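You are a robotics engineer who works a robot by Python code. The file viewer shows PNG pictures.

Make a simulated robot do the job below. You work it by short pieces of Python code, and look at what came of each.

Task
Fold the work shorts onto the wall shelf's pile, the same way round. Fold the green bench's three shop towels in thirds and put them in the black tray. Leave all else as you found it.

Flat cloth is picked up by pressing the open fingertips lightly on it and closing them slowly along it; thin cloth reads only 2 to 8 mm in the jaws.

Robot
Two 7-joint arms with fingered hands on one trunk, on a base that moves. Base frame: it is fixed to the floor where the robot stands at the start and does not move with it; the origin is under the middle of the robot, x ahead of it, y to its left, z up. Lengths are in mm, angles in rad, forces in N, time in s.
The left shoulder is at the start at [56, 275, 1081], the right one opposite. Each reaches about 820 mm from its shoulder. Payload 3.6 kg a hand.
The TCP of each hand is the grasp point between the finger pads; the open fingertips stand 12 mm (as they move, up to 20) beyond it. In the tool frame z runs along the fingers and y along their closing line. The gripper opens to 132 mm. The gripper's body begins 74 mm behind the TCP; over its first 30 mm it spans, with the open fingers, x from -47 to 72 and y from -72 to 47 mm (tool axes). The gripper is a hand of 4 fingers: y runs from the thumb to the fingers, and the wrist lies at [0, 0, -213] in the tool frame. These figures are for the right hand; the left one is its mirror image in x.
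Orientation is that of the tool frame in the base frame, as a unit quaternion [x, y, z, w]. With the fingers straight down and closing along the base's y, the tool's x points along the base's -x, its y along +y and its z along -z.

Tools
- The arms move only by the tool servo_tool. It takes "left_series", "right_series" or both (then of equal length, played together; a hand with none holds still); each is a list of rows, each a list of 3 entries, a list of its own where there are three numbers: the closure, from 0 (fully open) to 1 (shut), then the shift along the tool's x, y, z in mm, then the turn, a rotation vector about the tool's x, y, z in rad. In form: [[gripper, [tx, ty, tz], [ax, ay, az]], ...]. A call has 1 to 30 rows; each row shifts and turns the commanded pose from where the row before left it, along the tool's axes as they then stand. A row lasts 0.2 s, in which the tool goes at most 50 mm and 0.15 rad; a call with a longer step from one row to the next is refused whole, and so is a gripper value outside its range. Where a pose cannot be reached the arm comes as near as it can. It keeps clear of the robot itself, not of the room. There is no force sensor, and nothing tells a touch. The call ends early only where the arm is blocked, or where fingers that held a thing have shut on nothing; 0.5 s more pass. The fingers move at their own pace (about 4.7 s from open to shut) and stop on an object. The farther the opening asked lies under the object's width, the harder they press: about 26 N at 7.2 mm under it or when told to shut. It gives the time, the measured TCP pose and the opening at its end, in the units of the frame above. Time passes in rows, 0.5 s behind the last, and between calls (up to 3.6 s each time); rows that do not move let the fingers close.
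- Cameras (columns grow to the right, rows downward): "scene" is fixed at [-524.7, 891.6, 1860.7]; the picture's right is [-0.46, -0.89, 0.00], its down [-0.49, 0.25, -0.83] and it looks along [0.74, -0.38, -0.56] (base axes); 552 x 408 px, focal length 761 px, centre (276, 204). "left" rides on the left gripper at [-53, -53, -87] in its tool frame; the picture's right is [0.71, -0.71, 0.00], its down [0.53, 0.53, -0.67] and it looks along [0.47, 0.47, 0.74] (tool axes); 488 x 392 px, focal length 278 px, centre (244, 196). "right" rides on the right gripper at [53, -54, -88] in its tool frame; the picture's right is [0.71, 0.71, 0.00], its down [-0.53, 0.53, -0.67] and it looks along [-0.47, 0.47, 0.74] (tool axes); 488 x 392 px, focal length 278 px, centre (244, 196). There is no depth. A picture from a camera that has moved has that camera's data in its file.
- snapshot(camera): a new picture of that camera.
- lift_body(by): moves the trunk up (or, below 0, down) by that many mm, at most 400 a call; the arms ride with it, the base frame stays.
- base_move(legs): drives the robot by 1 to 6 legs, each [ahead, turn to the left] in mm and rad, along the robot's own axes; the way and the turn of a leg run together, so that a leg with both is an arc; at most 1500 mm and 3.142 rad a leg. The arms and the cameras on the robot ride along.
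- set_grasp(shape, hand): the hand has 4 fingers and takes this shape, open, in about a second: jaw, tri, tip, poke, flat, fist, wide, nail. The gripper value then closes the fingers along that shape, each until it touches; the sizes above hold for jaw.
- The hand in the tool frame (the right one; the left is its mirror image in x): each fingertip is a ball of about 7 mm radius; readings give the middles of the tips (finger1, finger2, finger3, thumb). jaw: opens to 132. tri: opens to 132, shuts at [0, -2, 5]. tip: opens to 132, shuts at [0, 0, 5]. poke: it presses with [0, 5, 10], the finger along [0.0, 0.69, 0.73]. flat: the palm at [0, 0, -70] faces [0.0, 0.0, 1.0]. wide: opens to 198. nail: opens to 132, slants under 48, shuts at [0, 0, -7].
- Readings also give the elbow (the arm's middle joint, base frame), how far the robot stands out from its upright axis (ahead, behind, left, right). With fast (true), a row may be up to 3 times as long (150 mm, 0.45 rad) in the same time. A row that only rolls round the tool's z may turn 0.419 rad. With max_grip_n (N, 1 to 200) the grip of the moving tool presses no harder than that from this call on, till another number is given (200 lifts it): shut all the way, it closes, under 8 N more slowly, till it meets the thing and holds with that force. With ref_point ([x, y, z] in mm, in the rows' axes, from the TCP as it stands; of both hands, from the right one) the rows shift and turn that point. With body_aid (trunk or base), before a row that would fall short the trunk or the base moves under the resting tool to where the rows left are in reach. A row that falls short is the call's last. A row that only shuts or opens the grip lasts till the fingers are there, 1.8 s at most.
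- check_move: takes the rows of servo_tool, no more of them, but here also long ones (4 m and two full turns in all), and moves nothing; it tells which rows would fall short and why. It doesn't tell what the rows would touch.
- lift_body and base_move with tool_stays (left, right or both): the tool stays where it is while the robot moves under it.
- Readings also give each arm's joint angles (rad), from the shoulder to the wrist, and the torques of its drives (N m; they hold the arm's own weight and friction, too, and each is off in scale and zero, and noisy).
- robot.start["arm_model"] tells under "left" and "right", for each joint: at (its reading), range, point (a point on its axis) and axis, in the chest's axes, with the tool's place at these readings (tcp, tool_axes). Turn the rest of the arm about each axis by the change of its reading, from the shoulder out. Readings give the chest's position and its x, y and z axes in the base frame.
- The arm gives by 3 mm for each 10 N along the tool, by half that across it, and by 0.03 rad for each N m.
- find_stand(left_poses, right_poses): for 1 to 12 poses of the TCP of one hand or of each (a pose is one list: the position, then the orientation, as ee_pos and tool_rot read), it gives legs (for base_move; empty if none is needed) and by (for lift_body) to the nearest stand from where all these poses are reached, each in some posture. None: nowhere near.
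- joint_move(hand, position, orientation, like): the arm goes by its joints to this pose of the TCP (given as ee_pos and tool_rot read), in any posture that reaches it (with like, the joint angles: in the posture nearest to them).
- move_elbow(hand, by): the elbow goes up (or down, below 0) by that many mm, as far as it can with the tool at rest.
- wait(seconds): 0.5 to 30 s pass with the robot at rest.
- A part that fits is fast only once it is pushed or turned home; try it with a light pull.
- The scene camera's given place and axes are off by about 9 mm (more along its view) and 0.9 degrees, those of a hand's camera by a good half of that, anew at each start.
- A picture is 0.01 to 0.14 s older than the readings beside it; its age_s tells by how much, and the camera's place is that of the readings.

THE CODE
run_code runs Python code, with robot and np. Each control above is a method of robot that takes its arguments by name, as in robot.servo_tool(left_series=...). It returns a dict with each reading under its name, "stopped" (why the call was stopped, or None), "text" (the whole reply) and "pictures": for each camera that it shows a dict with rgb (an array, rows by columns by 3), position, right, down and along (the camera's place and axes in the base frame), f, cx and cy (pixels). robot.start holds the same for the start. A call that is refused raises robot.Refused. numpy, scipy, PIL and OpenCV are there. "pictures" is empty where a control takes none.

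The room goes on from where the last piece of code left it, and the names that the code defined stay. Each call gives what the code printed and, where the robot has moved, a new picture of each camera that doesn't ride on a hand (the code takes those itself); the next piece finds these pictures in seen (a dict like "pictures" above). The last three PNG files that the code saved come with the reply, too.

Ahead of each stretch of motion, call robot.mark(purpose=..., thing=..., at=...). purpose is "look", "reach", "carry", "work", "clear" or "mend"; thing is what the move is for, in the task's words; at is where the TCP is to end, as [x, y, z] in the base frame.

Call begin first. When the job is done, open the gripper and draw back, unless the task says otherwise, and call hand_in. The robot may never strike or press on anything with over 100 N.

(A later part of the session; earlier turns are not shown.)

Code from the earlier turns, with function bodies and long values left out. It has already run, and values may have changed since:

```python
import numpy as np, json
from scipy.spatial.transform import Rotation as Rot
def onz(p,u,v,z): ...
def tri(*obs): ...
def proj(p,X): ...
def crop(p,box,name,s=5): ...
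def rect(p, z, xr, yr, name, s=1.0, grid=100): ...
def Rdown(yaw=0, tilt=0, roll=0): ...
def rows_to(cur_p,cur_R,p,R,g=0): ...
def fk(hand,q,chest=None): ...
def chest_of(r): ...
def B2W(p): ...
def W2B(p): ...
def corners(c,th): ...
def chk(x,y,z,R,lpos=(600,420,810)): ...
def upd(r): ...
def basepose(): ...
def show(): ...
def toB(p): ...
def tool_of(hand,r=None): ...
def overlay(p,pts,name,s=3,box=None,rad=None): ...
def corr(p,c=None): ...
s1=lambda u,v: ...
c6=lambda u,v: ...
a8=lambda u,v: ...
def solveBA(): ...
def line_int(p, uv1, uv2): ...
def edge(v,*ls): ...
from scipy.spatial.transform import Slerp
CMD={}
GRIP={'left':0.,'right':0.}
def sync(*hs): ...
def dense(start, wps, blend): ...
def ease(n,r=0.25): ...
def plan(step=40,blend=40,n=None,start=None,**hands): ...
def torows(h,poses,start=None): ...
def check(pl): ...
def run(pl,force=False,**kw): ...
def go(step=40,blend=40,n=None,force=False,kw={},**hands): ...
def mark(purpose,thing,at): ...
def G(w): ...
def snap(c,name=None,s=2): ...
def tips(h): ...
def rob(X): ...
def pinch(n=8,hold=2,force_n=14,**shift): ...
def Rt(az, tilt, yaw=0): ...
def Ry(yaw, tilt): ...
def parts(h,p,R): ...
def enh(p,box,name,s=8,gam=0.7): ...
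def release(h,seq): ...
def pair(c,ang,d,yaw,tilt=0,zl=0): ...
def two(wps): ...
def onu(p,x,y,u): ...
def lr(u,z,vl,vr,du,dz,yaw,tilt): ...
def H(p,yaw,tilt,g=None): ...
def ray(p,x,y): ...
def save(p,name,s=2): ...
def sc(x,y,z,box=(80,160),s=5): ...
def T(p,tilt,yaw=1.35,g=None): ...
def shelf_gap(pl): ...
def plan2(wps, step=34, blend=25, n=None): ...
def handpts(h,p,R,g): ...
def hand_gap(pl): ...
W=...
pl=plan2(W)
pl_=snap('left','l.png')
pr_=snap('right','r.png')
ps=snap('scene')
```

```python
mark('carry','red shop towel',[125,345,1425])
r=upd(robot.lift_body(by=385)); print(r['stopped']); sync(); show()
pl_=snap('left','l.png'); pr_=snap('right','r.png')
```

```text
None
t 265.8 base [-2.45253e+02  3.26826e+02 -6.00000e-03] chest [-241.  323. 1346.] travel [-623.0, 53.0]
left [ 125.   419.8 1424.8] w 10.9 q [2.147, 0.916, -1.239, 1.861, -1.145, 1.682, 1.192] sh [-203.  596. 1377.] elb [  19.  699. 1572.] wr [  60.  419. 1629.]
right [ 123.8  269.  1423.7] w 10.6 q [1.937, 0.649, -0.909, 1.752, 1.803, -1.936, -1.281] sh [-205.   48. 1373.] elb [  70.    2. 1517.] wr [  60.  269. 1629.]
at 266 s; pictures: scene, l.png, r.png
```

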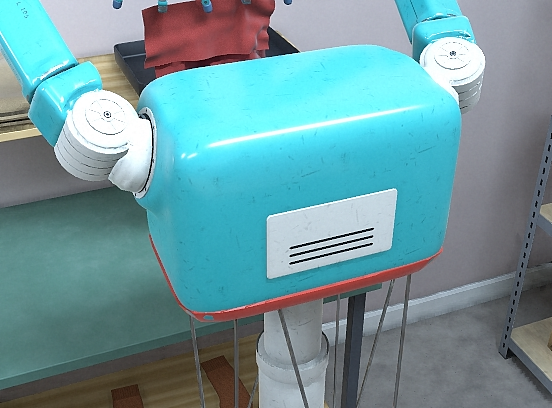

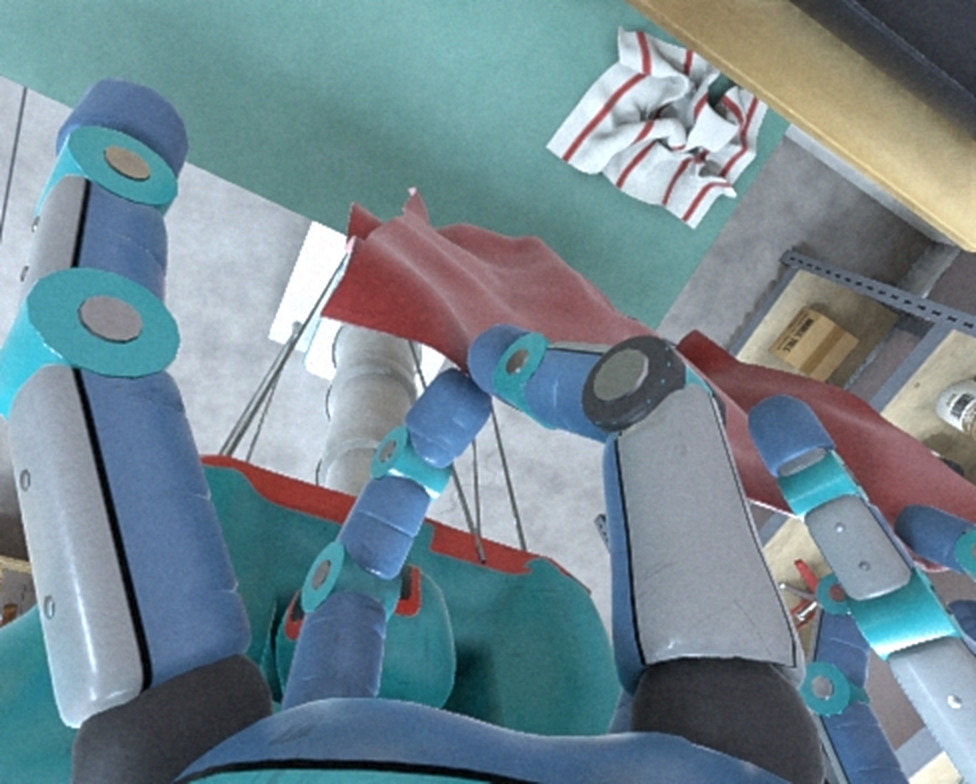

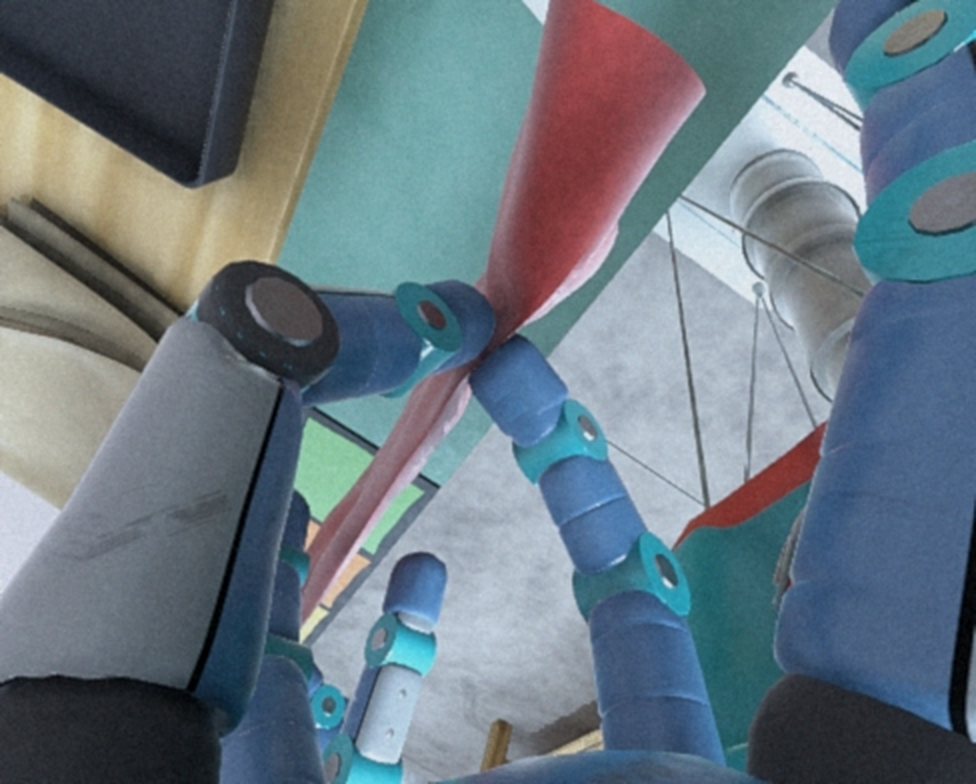

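```python
mark('carry','red shop towel',[125,295,1425])
r=upd(robot.base_move(legs=[[8,-0.13]])); print(r['stopped']); sync(); show()
def laypath(u0,vc,d,zf,yaw=1.3,hang=215,third=104):
    D=(0,d,0); R=lambda t:Rt(0,t,yaw)
    return [((u0-100,vc,zf+hang+50),D,R(0.6),None,None),((u0-5,vc,zf+hang+28),D,R(0.85),None,None),((u0+12,vc,zf+hang),D,R(0.95),None,None),((u0+third+8,vc,zf+hang-third-8),D,R(1.25),None,None)]
pl=plan2(laypath(445,259,149,1161),step=40); print(len(pl['left']),check(pl),shelf_gap(pl),hand_gap(pl))
```

```text
None
t 267.9 base [-2.35698e+02  3.29714e+02 -1.36000e-01] chest [-232.  328. 1346.] travel [-623.0, 53.0]
left [ 142.9  376.9 1425.7] w 10.9 q [2.145, 0.92, -1.236, 1.859, -1.141, 1.681, 1.19] sh [-159.  594. 1377.] elb [  74.  669. 1571.] wr [  80.  386. 1631.]
right [ 122.2  227.6 1424. ] w 10.6 q [1.939, 0.649, -0.909, 1.752, 1.805, -1.936, -1.283] sh [-232.   51. 1373.] elb [  34.  -30. 1518.] wr [  59.  236. 1629.]
16 every row is in reach 86 [20, 20, 21, 21, 21, 21, 21, 21, 21, 21, 21, 21, 21, 21, 21, 21]
at 268 s; pictures: scene
```

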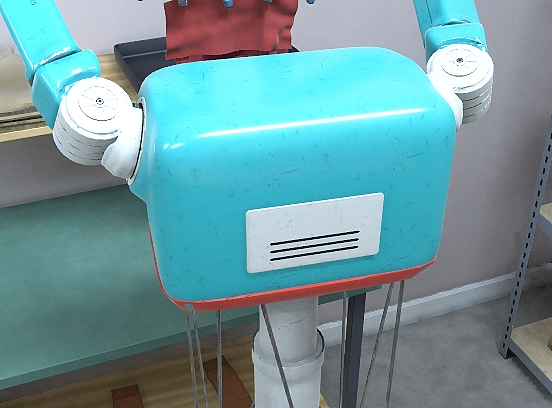

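```python
D=(0,149,0); RR=lambda t,y=1.3:Rt(0,t,y)
mark('carry','red shop towel',[442,259,1400])
pl=plan2([((360,259,1432),D,RR(0.65),None,None),((442,259,1402),D,RR(0.85),None,None)],step=36); print(len(pl['left']))
run(pl)
pl_=snap('left','l.png'); pr_=snap('right','r.png')
```

```text
12
left at [ 442.3  333.7 1401.6] err [ 0.3  0.2 -0.4] rot 0.006 w 10.6
right at [ 441.9  185.1 1402.2] err [-0.1  0.6  0.2] rot 0.001 w 10.4
at 272 s; pictures: scene, l.png, r.png
```

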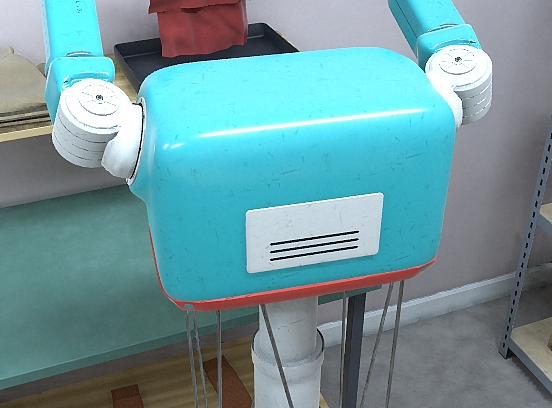

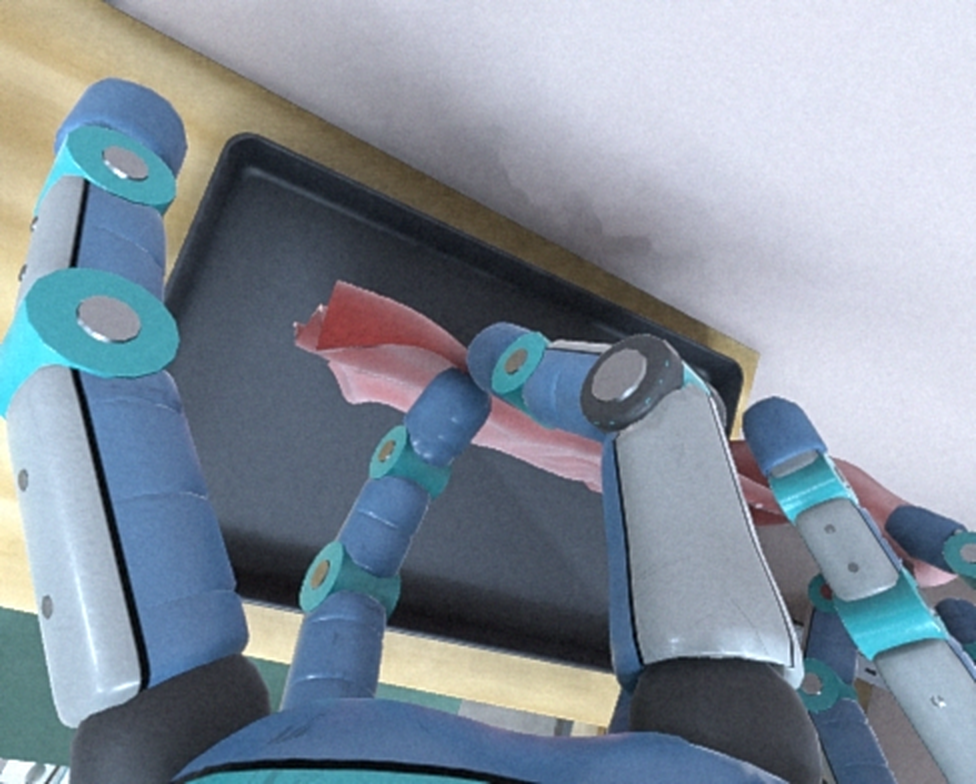

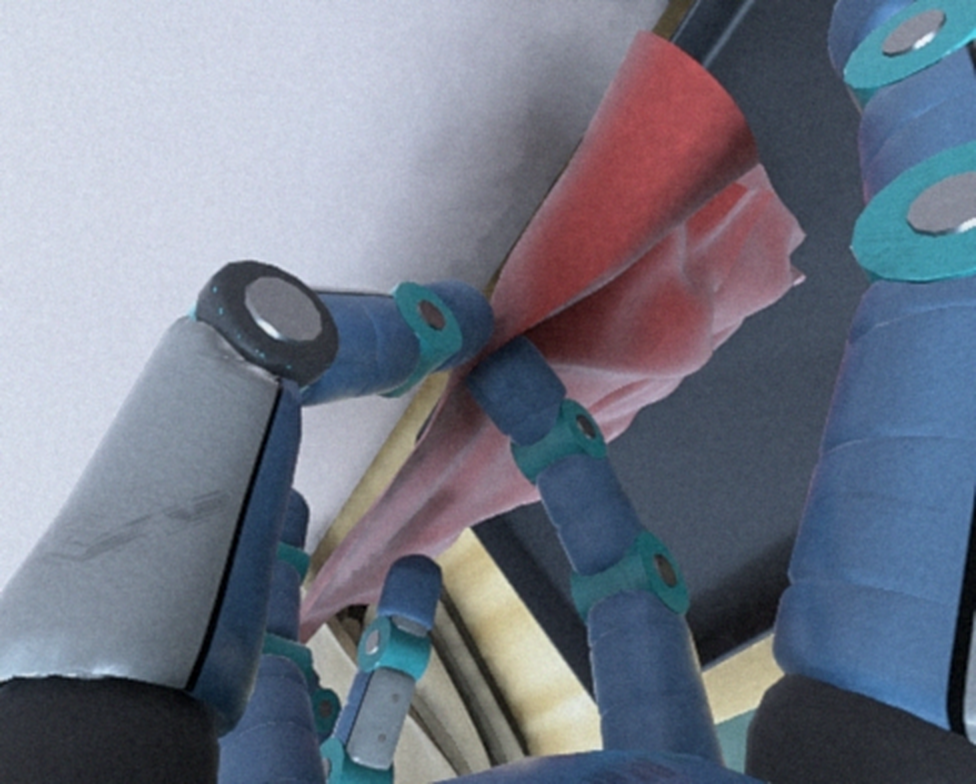

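```python
ps=snap('scene'); crop(ps,(100,0,310,90),'c2.png',5)
rect(pl_,1163,(280,620),(20,480),'a.png',2,20)
rect(pr_,1163,(280,620),(20,480),'b.png',2,20)
for x,y in [(163,57),(200,53),(247,44),(149,13),(200,9)]: print([onu(ps,x,y,u).round() for u in (440,455,470)])
print(pl_['position'].round(),pr_['position'].round())
```

```text
[array([ 440.,  356., 1200.]), array([ 455.,  352., 1193.]), array([ 470.,  349., 1187.])]
[array([ 440.,  271., 1196.]), array([ 455.,  267., 1190.]), array([ 470.,  262., 1183.])]
[array([ 440.,  158., 1201.]), array([ 455.,  153., 1195.]), array([ 470.,  148., 1188.])]
[array([ 440.,  378., 1303.]), array([ 455.,  374., 1298.]), array([ 470.,  371., 1292.])]
[array([ 440.,  265., 1297.]), array([ 455.,  261., 1292.]), array([ 470.,  257., 1286.])]
[ 422.  370. 1515.] [ 402.  129. 1480.]
at 273 s; pictures: c2.png, a.png, b.png
```

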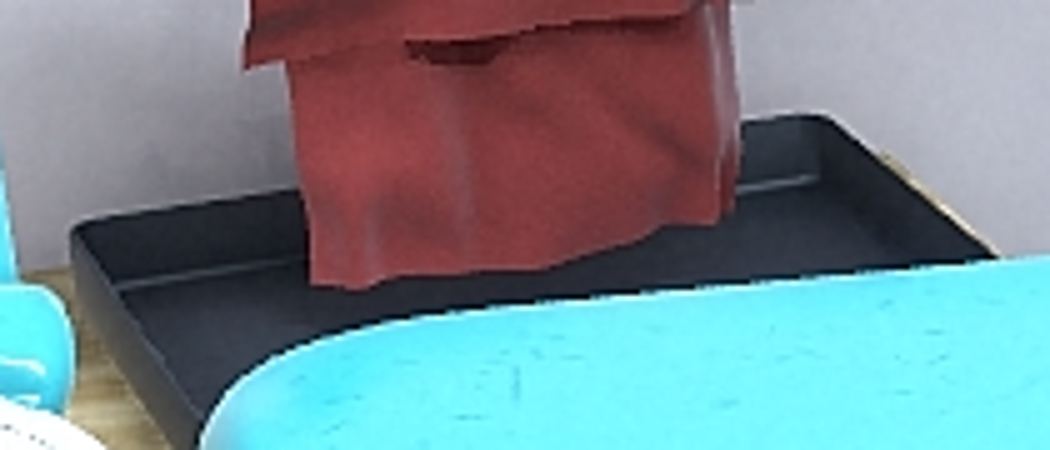

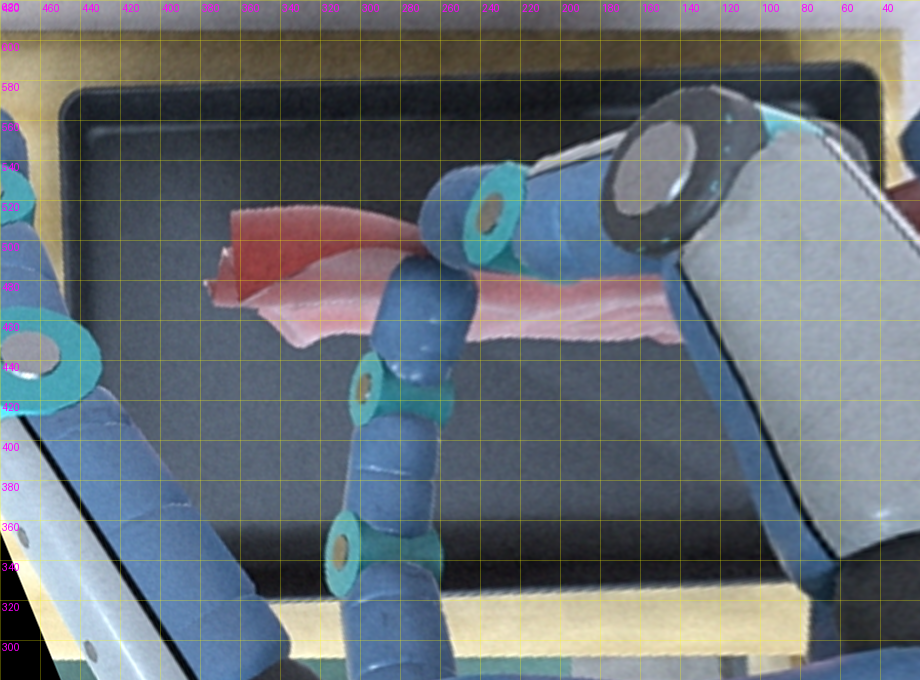

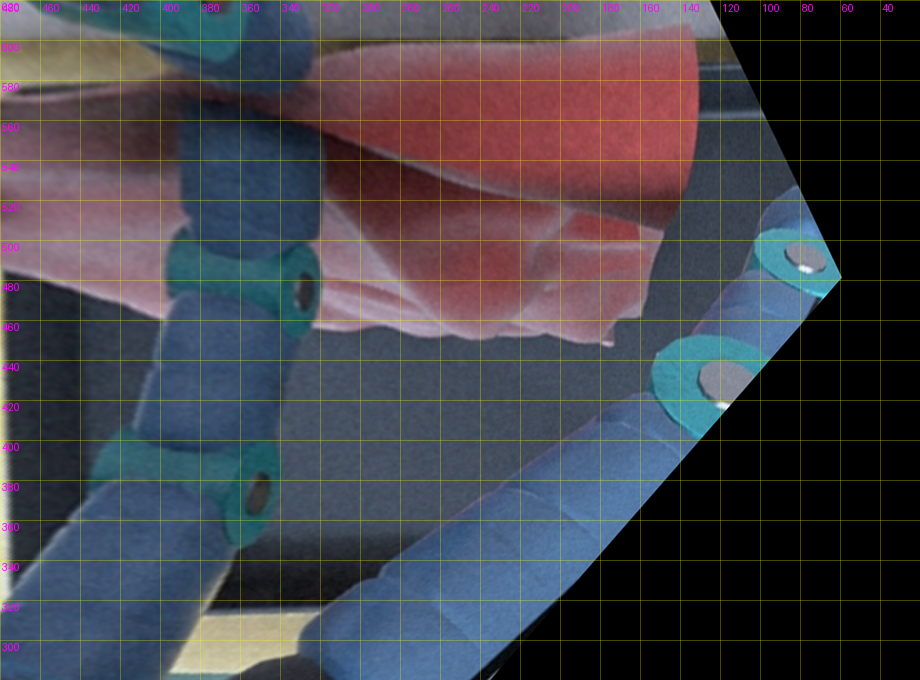

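```python
mark('work','red shop towel',[547,259,1262])
pl=plan2([((437,259,1376),D,RR(0.9),None,None),((547,259,1263),D,RR(1.22),None,None)],step=20,blend=10); print(len(pl['left']))
run(pl)
pl_=snap('left','l.png'); pr_=snap('right','r.png'); ps=snap('scene'); crop(ps,(100,0,310,90),'c2.png',5)
```

```text
12
left at [ 546.5  333.2 1263. ] err [-0.5 -0.3 -0. ] rot 0.004 w 10.6
right at [ 547.1  184.4 1262.8] err [ 0.1 -0.1 -0.2] rot 0.001 w 10.4
at 276 s; pictures: scene, l.png, r.png, c2.png
```

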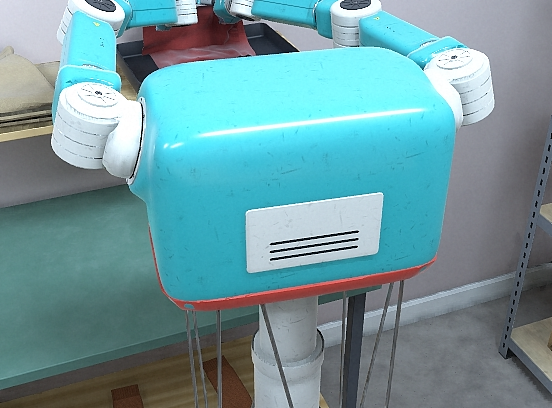

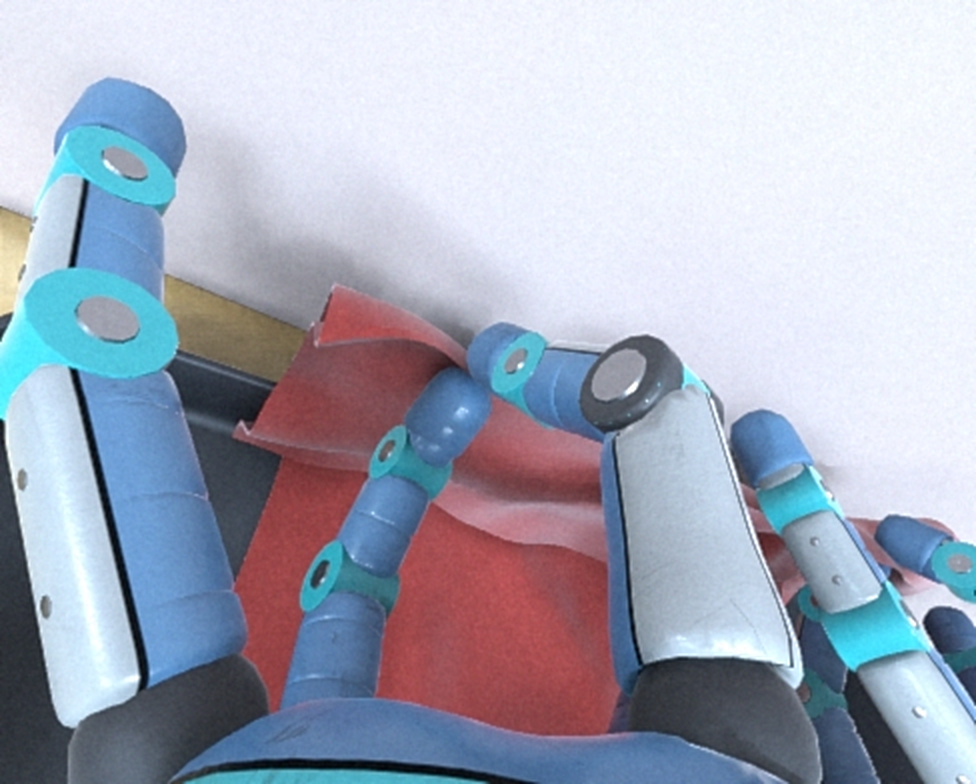

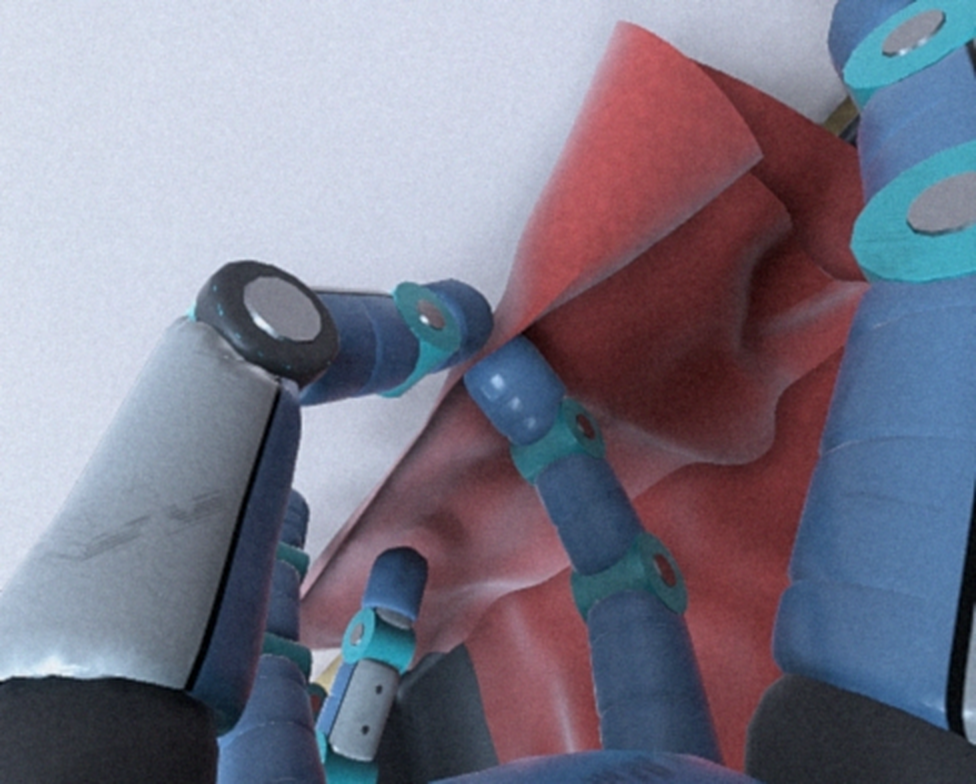

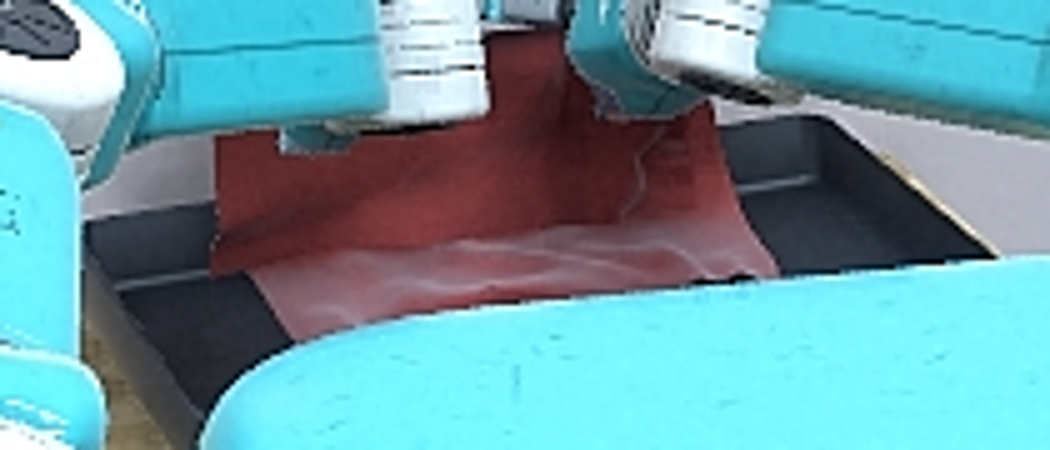

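```python
print('C left',tri((ps,100+211/5,275/5),(pl_,233/2,435/2)))
for x,y in [(246,272),(450,245),(620,222),(305,342),(778,275),(700,285)]:
    print((x,y),[onz(ps,100+x/5,y/5,z).round() for z in (1163,1175)])
rect(pl_,1165,(380,600),(100,420),'a.png',3,20)
rect(pr_,1165,(380,600),(100,420),'b.png',3,20)
print(pl_['position'].round(),pr_['position'].round())
```

```text
C left (array([ 553.8,  378.9, 1163.6]), [0.4, 0.4])
(246, 272) [array([ 553.,  363., 1163.]), array([ 525.,  369., 1175.])]
(450, 245) [array([ 550.,  264., 1163.]), array([ 521.,  272., 1175.])]
(620, 222) [array([ 548.,  180., 1163.]), array([ 519.,  189., 1175.])]
(305, 342) [array([ 464.,  357., 1163.]), array([ 437.,  363., 1175.])]
(778, 275) [array([ 459.,  131., 1163.]), array([ 432.,  141., 1175.])]
(700, 285) [array([ 461.,  169., 1163.]), array([ 434.,  178., 1175.])]
[ 487.  370. 1361.] [ 481.  129. 1321.]
at 276 s; pictures: a.png, b.png
```

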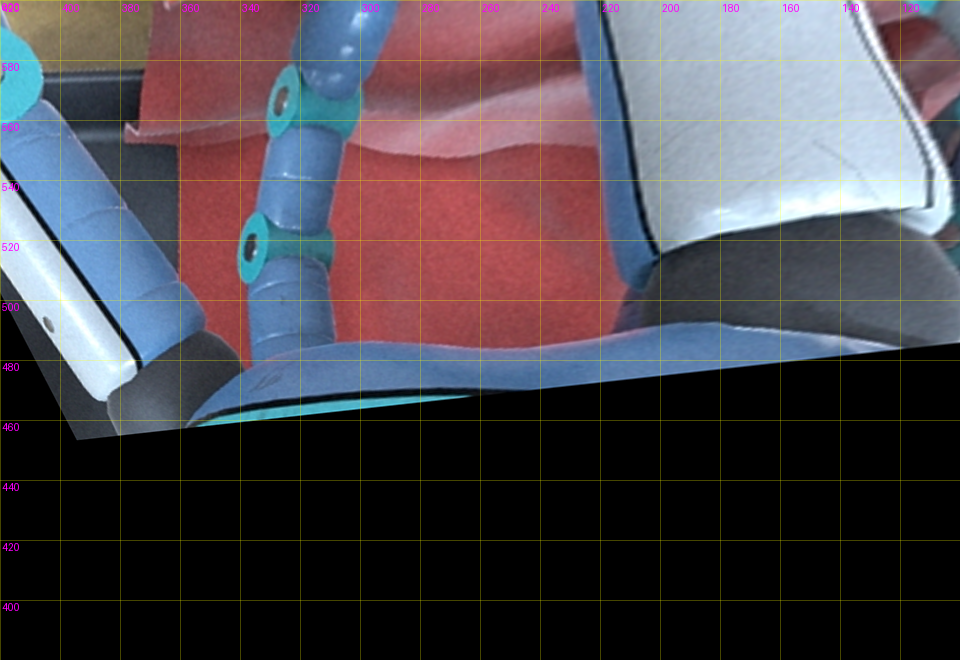

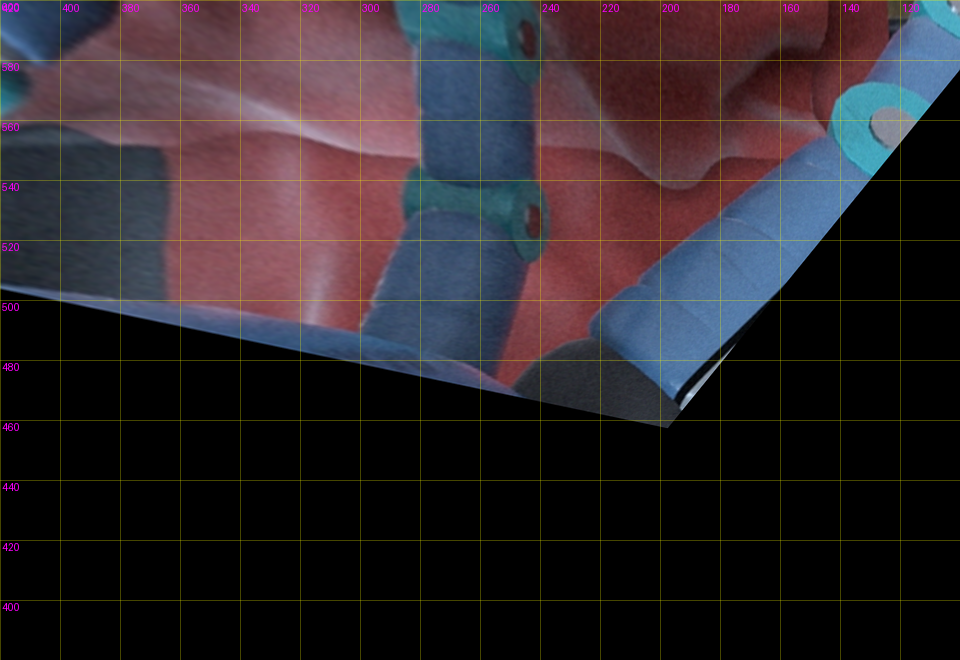

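```python
mark('work','red shop towel',[450,257,1188])
pl=plan2([((498,258,1232),D,RR(0.95),None,None),((449,257,1189),D,Ry(1.3,0.65),None,None)],step=20,blend=15); print(len(pl['left']),hand_gap(pl))
print([min(handpts(h,*x)[0][:,2]-handpts(h,*x)[1]).round() for h in pl for x in pl[h][-3:]])
run(pl)
pl_=snap('left','l.png'); pr_=snap('right','r.png'); ps=snap('scene'); crop(ps,(100,0,310,90),'c2.png',5)
```

```text
12 [21, 21, 21, 21, 21, 20, 18, 17, 15, 14, 14, 13]
[np.float64(1180.0), np.float64(1175.0), np.float64(1173.0), np.float64(1180.0), np.float64(1175.0), np.float64(1173.0)]
left at [ 448.9  331.4 1189.3] err [-0.1 -0.1  0.3] rot 0.007 w 10.6
right at [ 449.3  181.8 1189.1] err [ 0.3 -0.7  0.1] rot 0.006 w 10.4
at 279 s; pictures: scene, l.png, r.png, c2.png
```

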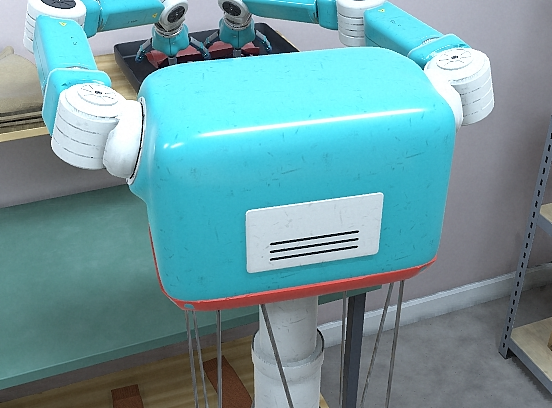

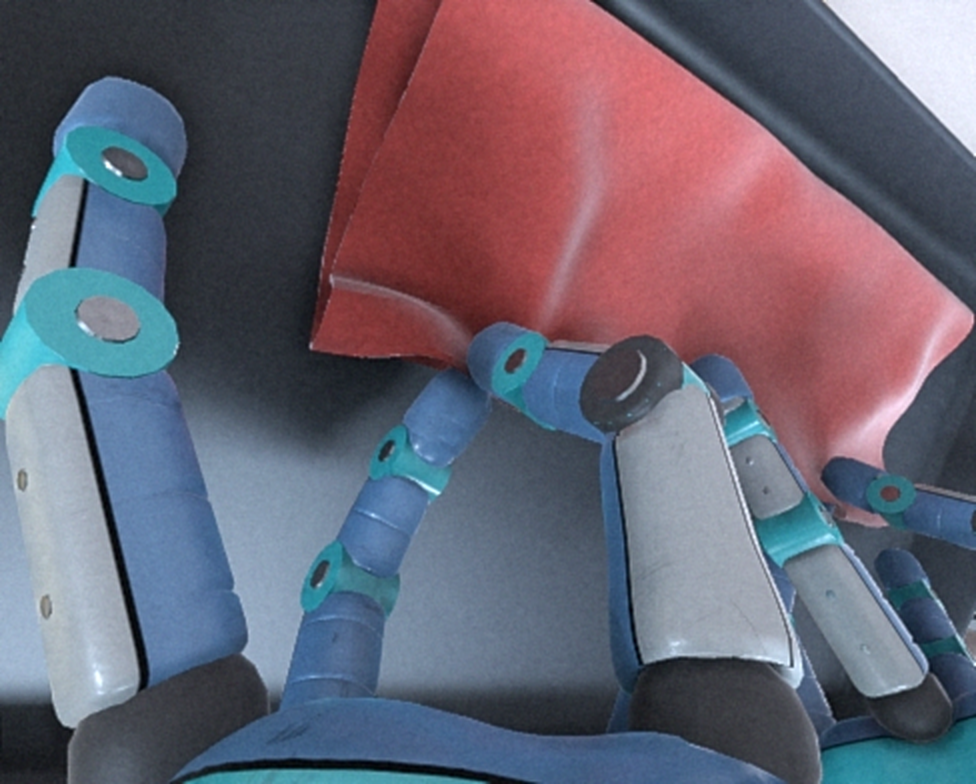

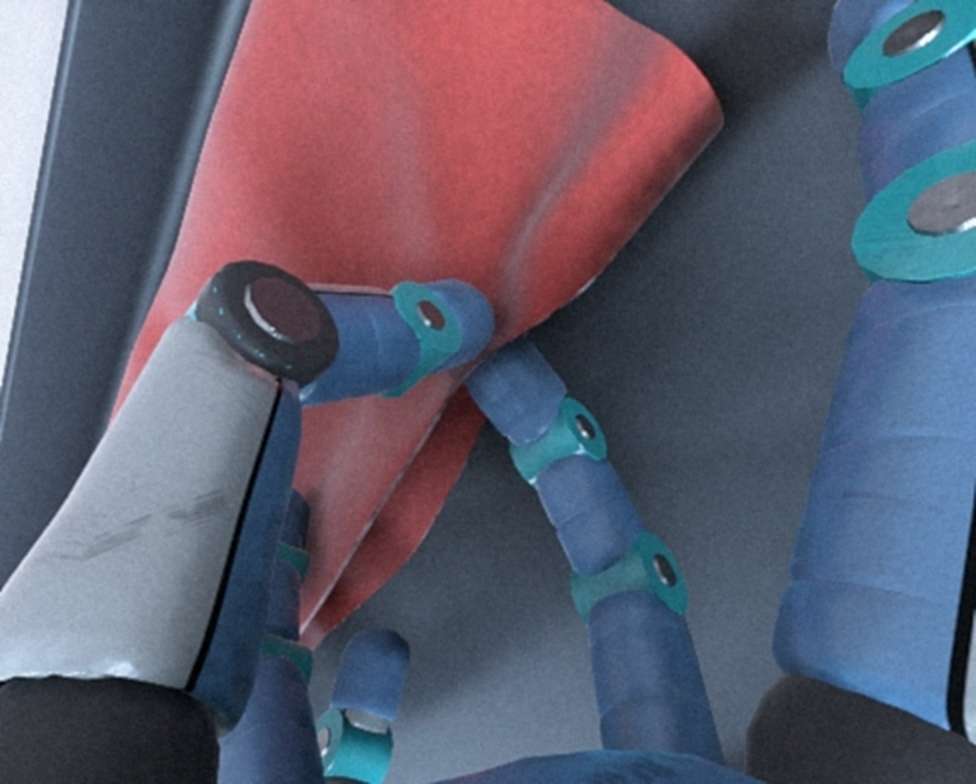

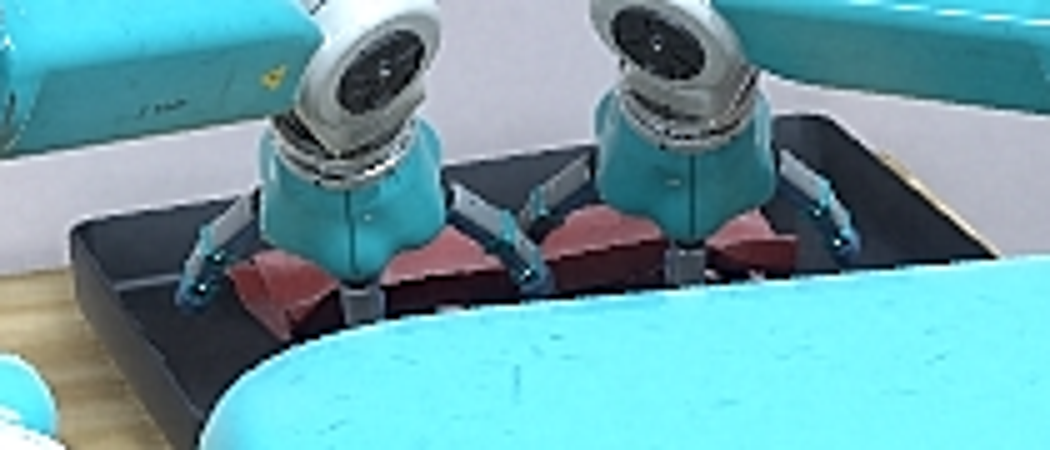

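```python
mark('clear','red shop towel',[415,255,1250])
rows={}
for h,s in (('left',-1),('right',0)):
    p,R=CMD[h]
    rows[h]=[(p+np.array([d[0],s*d[1],d[2]],float),R,G(w)) for d,w in [((0,0,0),12),((-2,1,0),20),((-8,3,1),27),((-17,5,4),30),((-26,6,14),34),((-32,6,34),38),((-36,6,60),42)]]
print(hand_gap(rows)); run(rows)
pl_=snap('left','l.png'); pr_=snap('right'); 
rect(pl_,1172,(300,620),(40,460),'a.png',2.4,20)
rect(pr_,1172,(300,620),(40,460),'b.png',2.4,20)
```

```text
[13, 13, 13, 12, 12, 12, 12]
left at [ 412.8  325.2 1248.9] err [-0.2 -0.3 -0.1] rot 0.007 w 41.2
right at [ 413.1  182.  1249.8] err [ 0.1 -0.5  0.8] rot 0.005 w 40.0
at 281 s; pictures: scene, l.png, a.png, b.png
```

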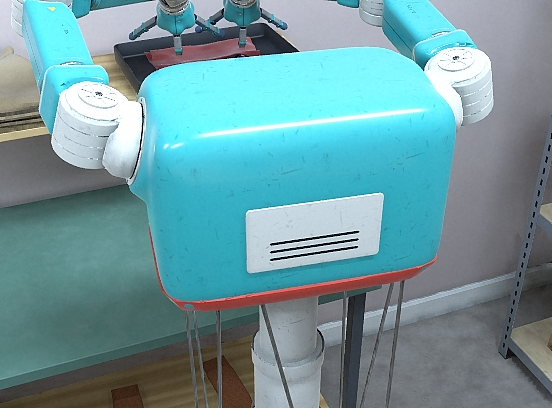

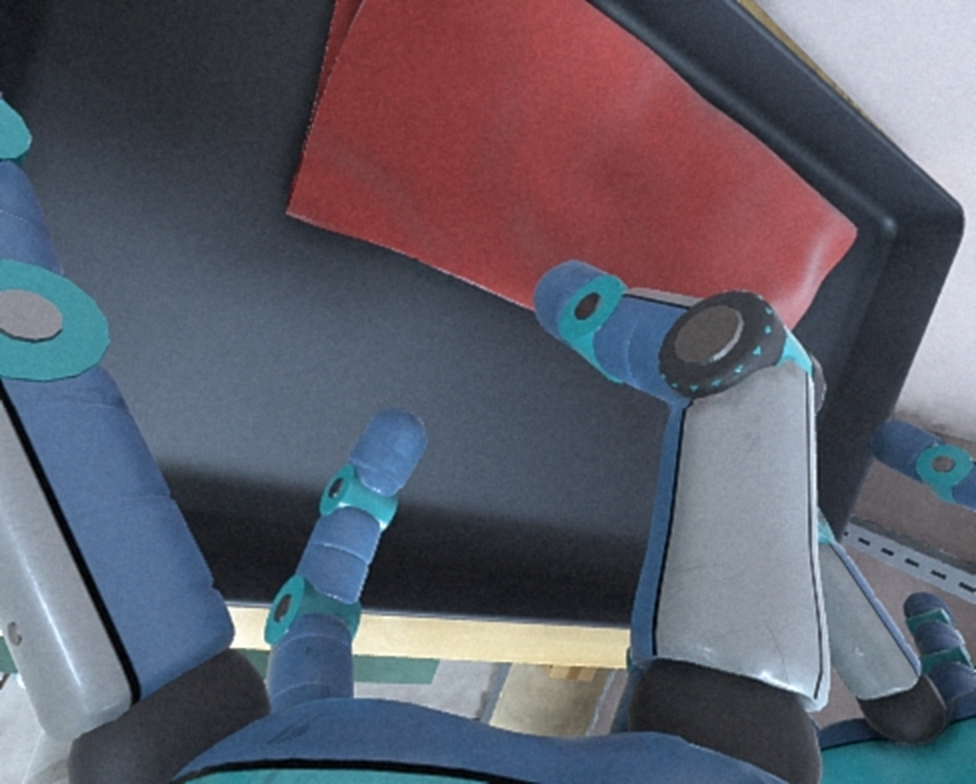

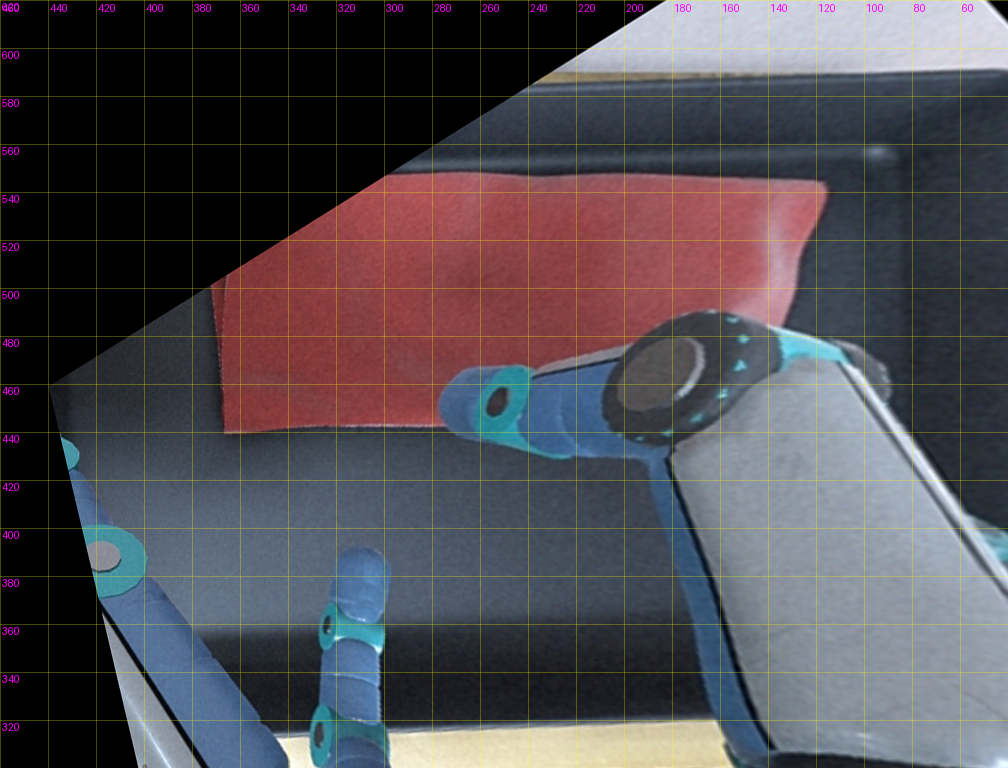

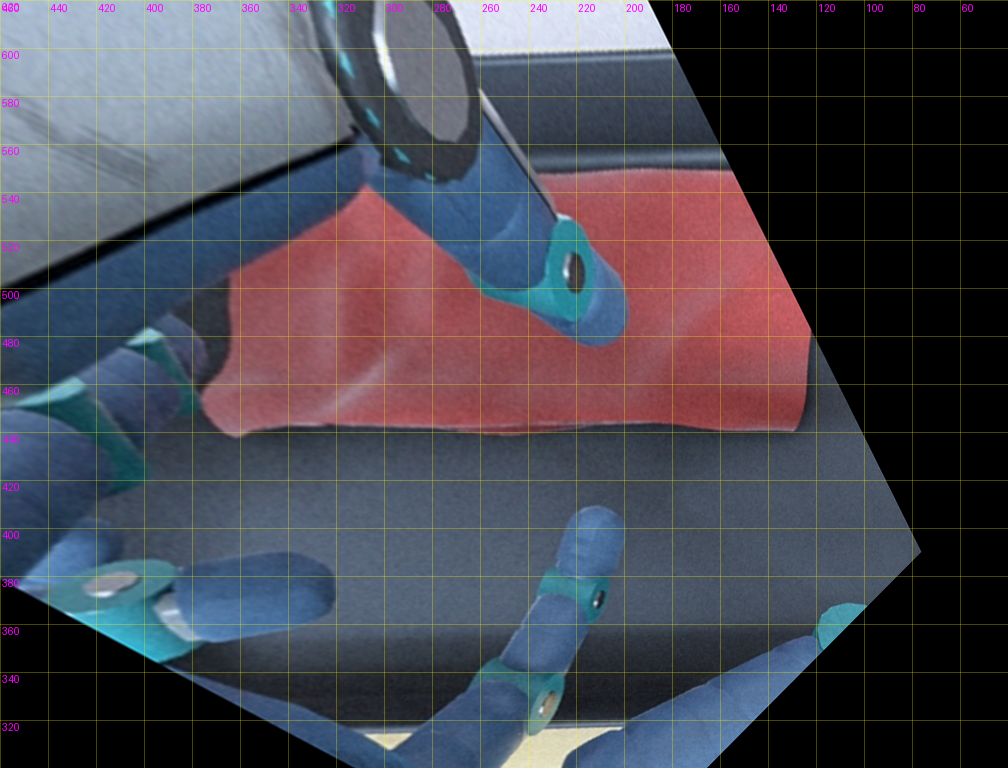

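```python
mark('reach','white shop towel',[155,170,905])
pl=plan(step=44,blend=30,left=[([330,310,1290],Ry(1.0,0.4),G(50)),([155,252,1285],Ry(0,0),G(52))],right=[([330,150,1290],Ry(1.0,0.4),G(50)),([155,88,1285],Ry(0,0),G(52))])
print(len(pl['left']),hand_gap(pl)); run(pl)
r=upd(robot.lift_body(by=-385)); print(r['stopped']); sync(); show()
pl_=snap('left','l.png'); pr_=snap('right','r.png'); ps=snap('scene'); crop(ps,(180,130,380,290),'c2.png',5)
```

```text
13 [17, 26, 24, 25, 27, 35, 47, 60, 46, 32, 21, 18, 18]
left at [ 154.8  252.  1285.1] err [-0.2 -0.   0.1] rot 0.004 w 50.4
right at [ 154.9   88.5 1284.7] err [-0.1  0.5 -0.3] rot 0.006 w 49.6
None
t 289.0 base [-2.35698e+02  3.29714e+02 -1.34000e-01] chest [-202.  324.  960.] travel [-238.0, 438.0]
left [154.9 251.6 900.9] w 50.4 q [1.97, 0.475, -1.173, 1.614, -1.285, 1.693, 0.162] sh [-123.  590.  983.] elb [ 172.  537. 1073.] wr [ 154.  252. 1115.]
right [154.9  88.3 901. ] w 49.6 q [1.553, 0.965, -0.792, 1.969, 1.794, -1.951, -0.321] sh [-198.   44.  975.] elb [  43. -154. 1003.] wr [ 153.   88. 1116.]
at 289 s; pictures: scene, l.png, r.png, c2.png
```

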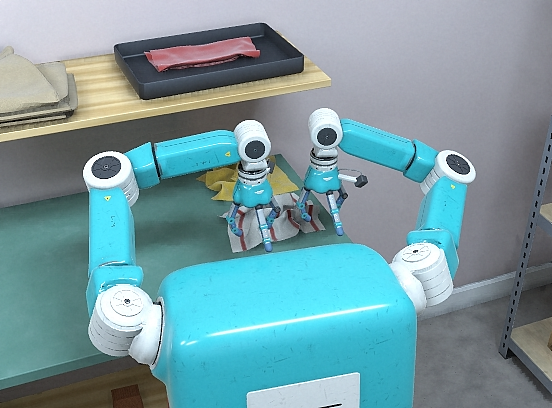

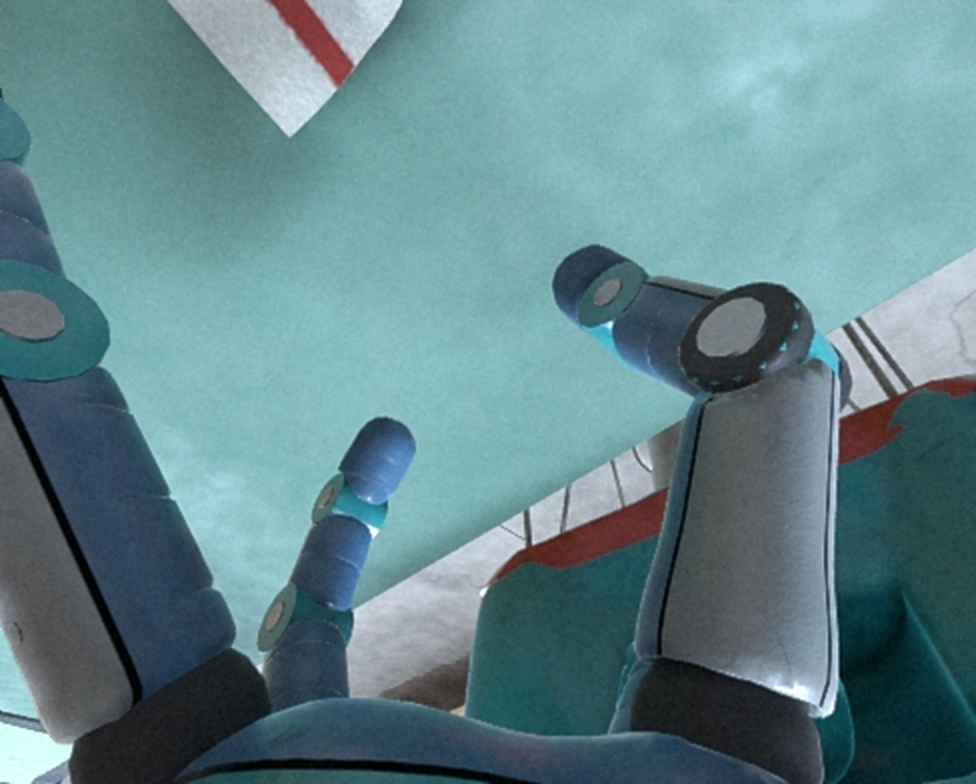

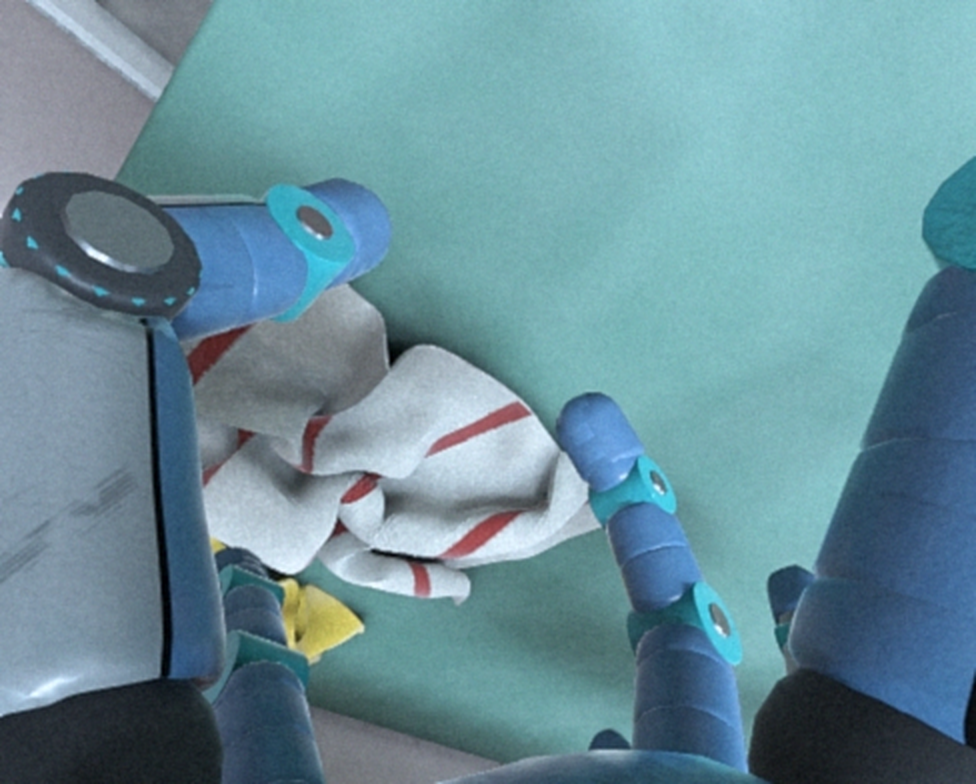

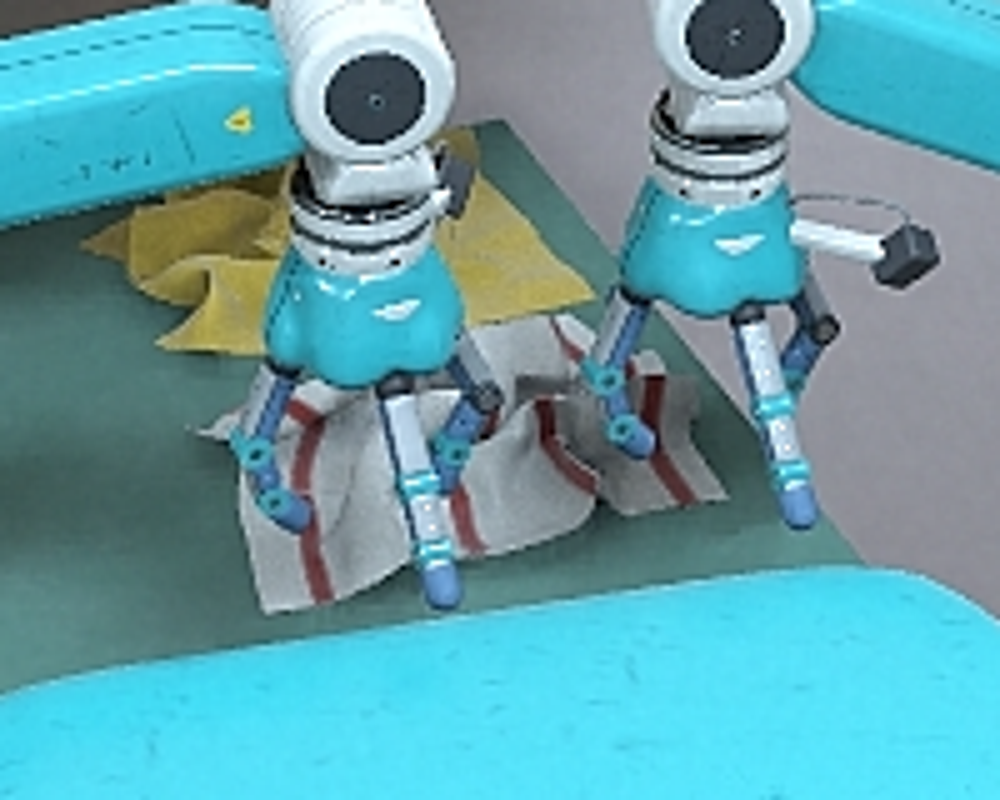

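```python
rect(ps,799,(160,440),(0,320),'a.png',3,20)
rect(pr_,799,(160,440),(0,320),'b.png',3,20)
crop(ps,(100,10,320,120),'c.png',5)
print(onz(pl_,290/2,136/2,798).round(), onz(ps,180+727/5,130+499/5,798).round(), onz(ps,180+266/5,130+612/5,798).round())
```

```text
[215. 282. 798.] [216.  47. 798.] [213. 282. 798.]
at 289 s; pictures: a.png, b.png, c.png
```

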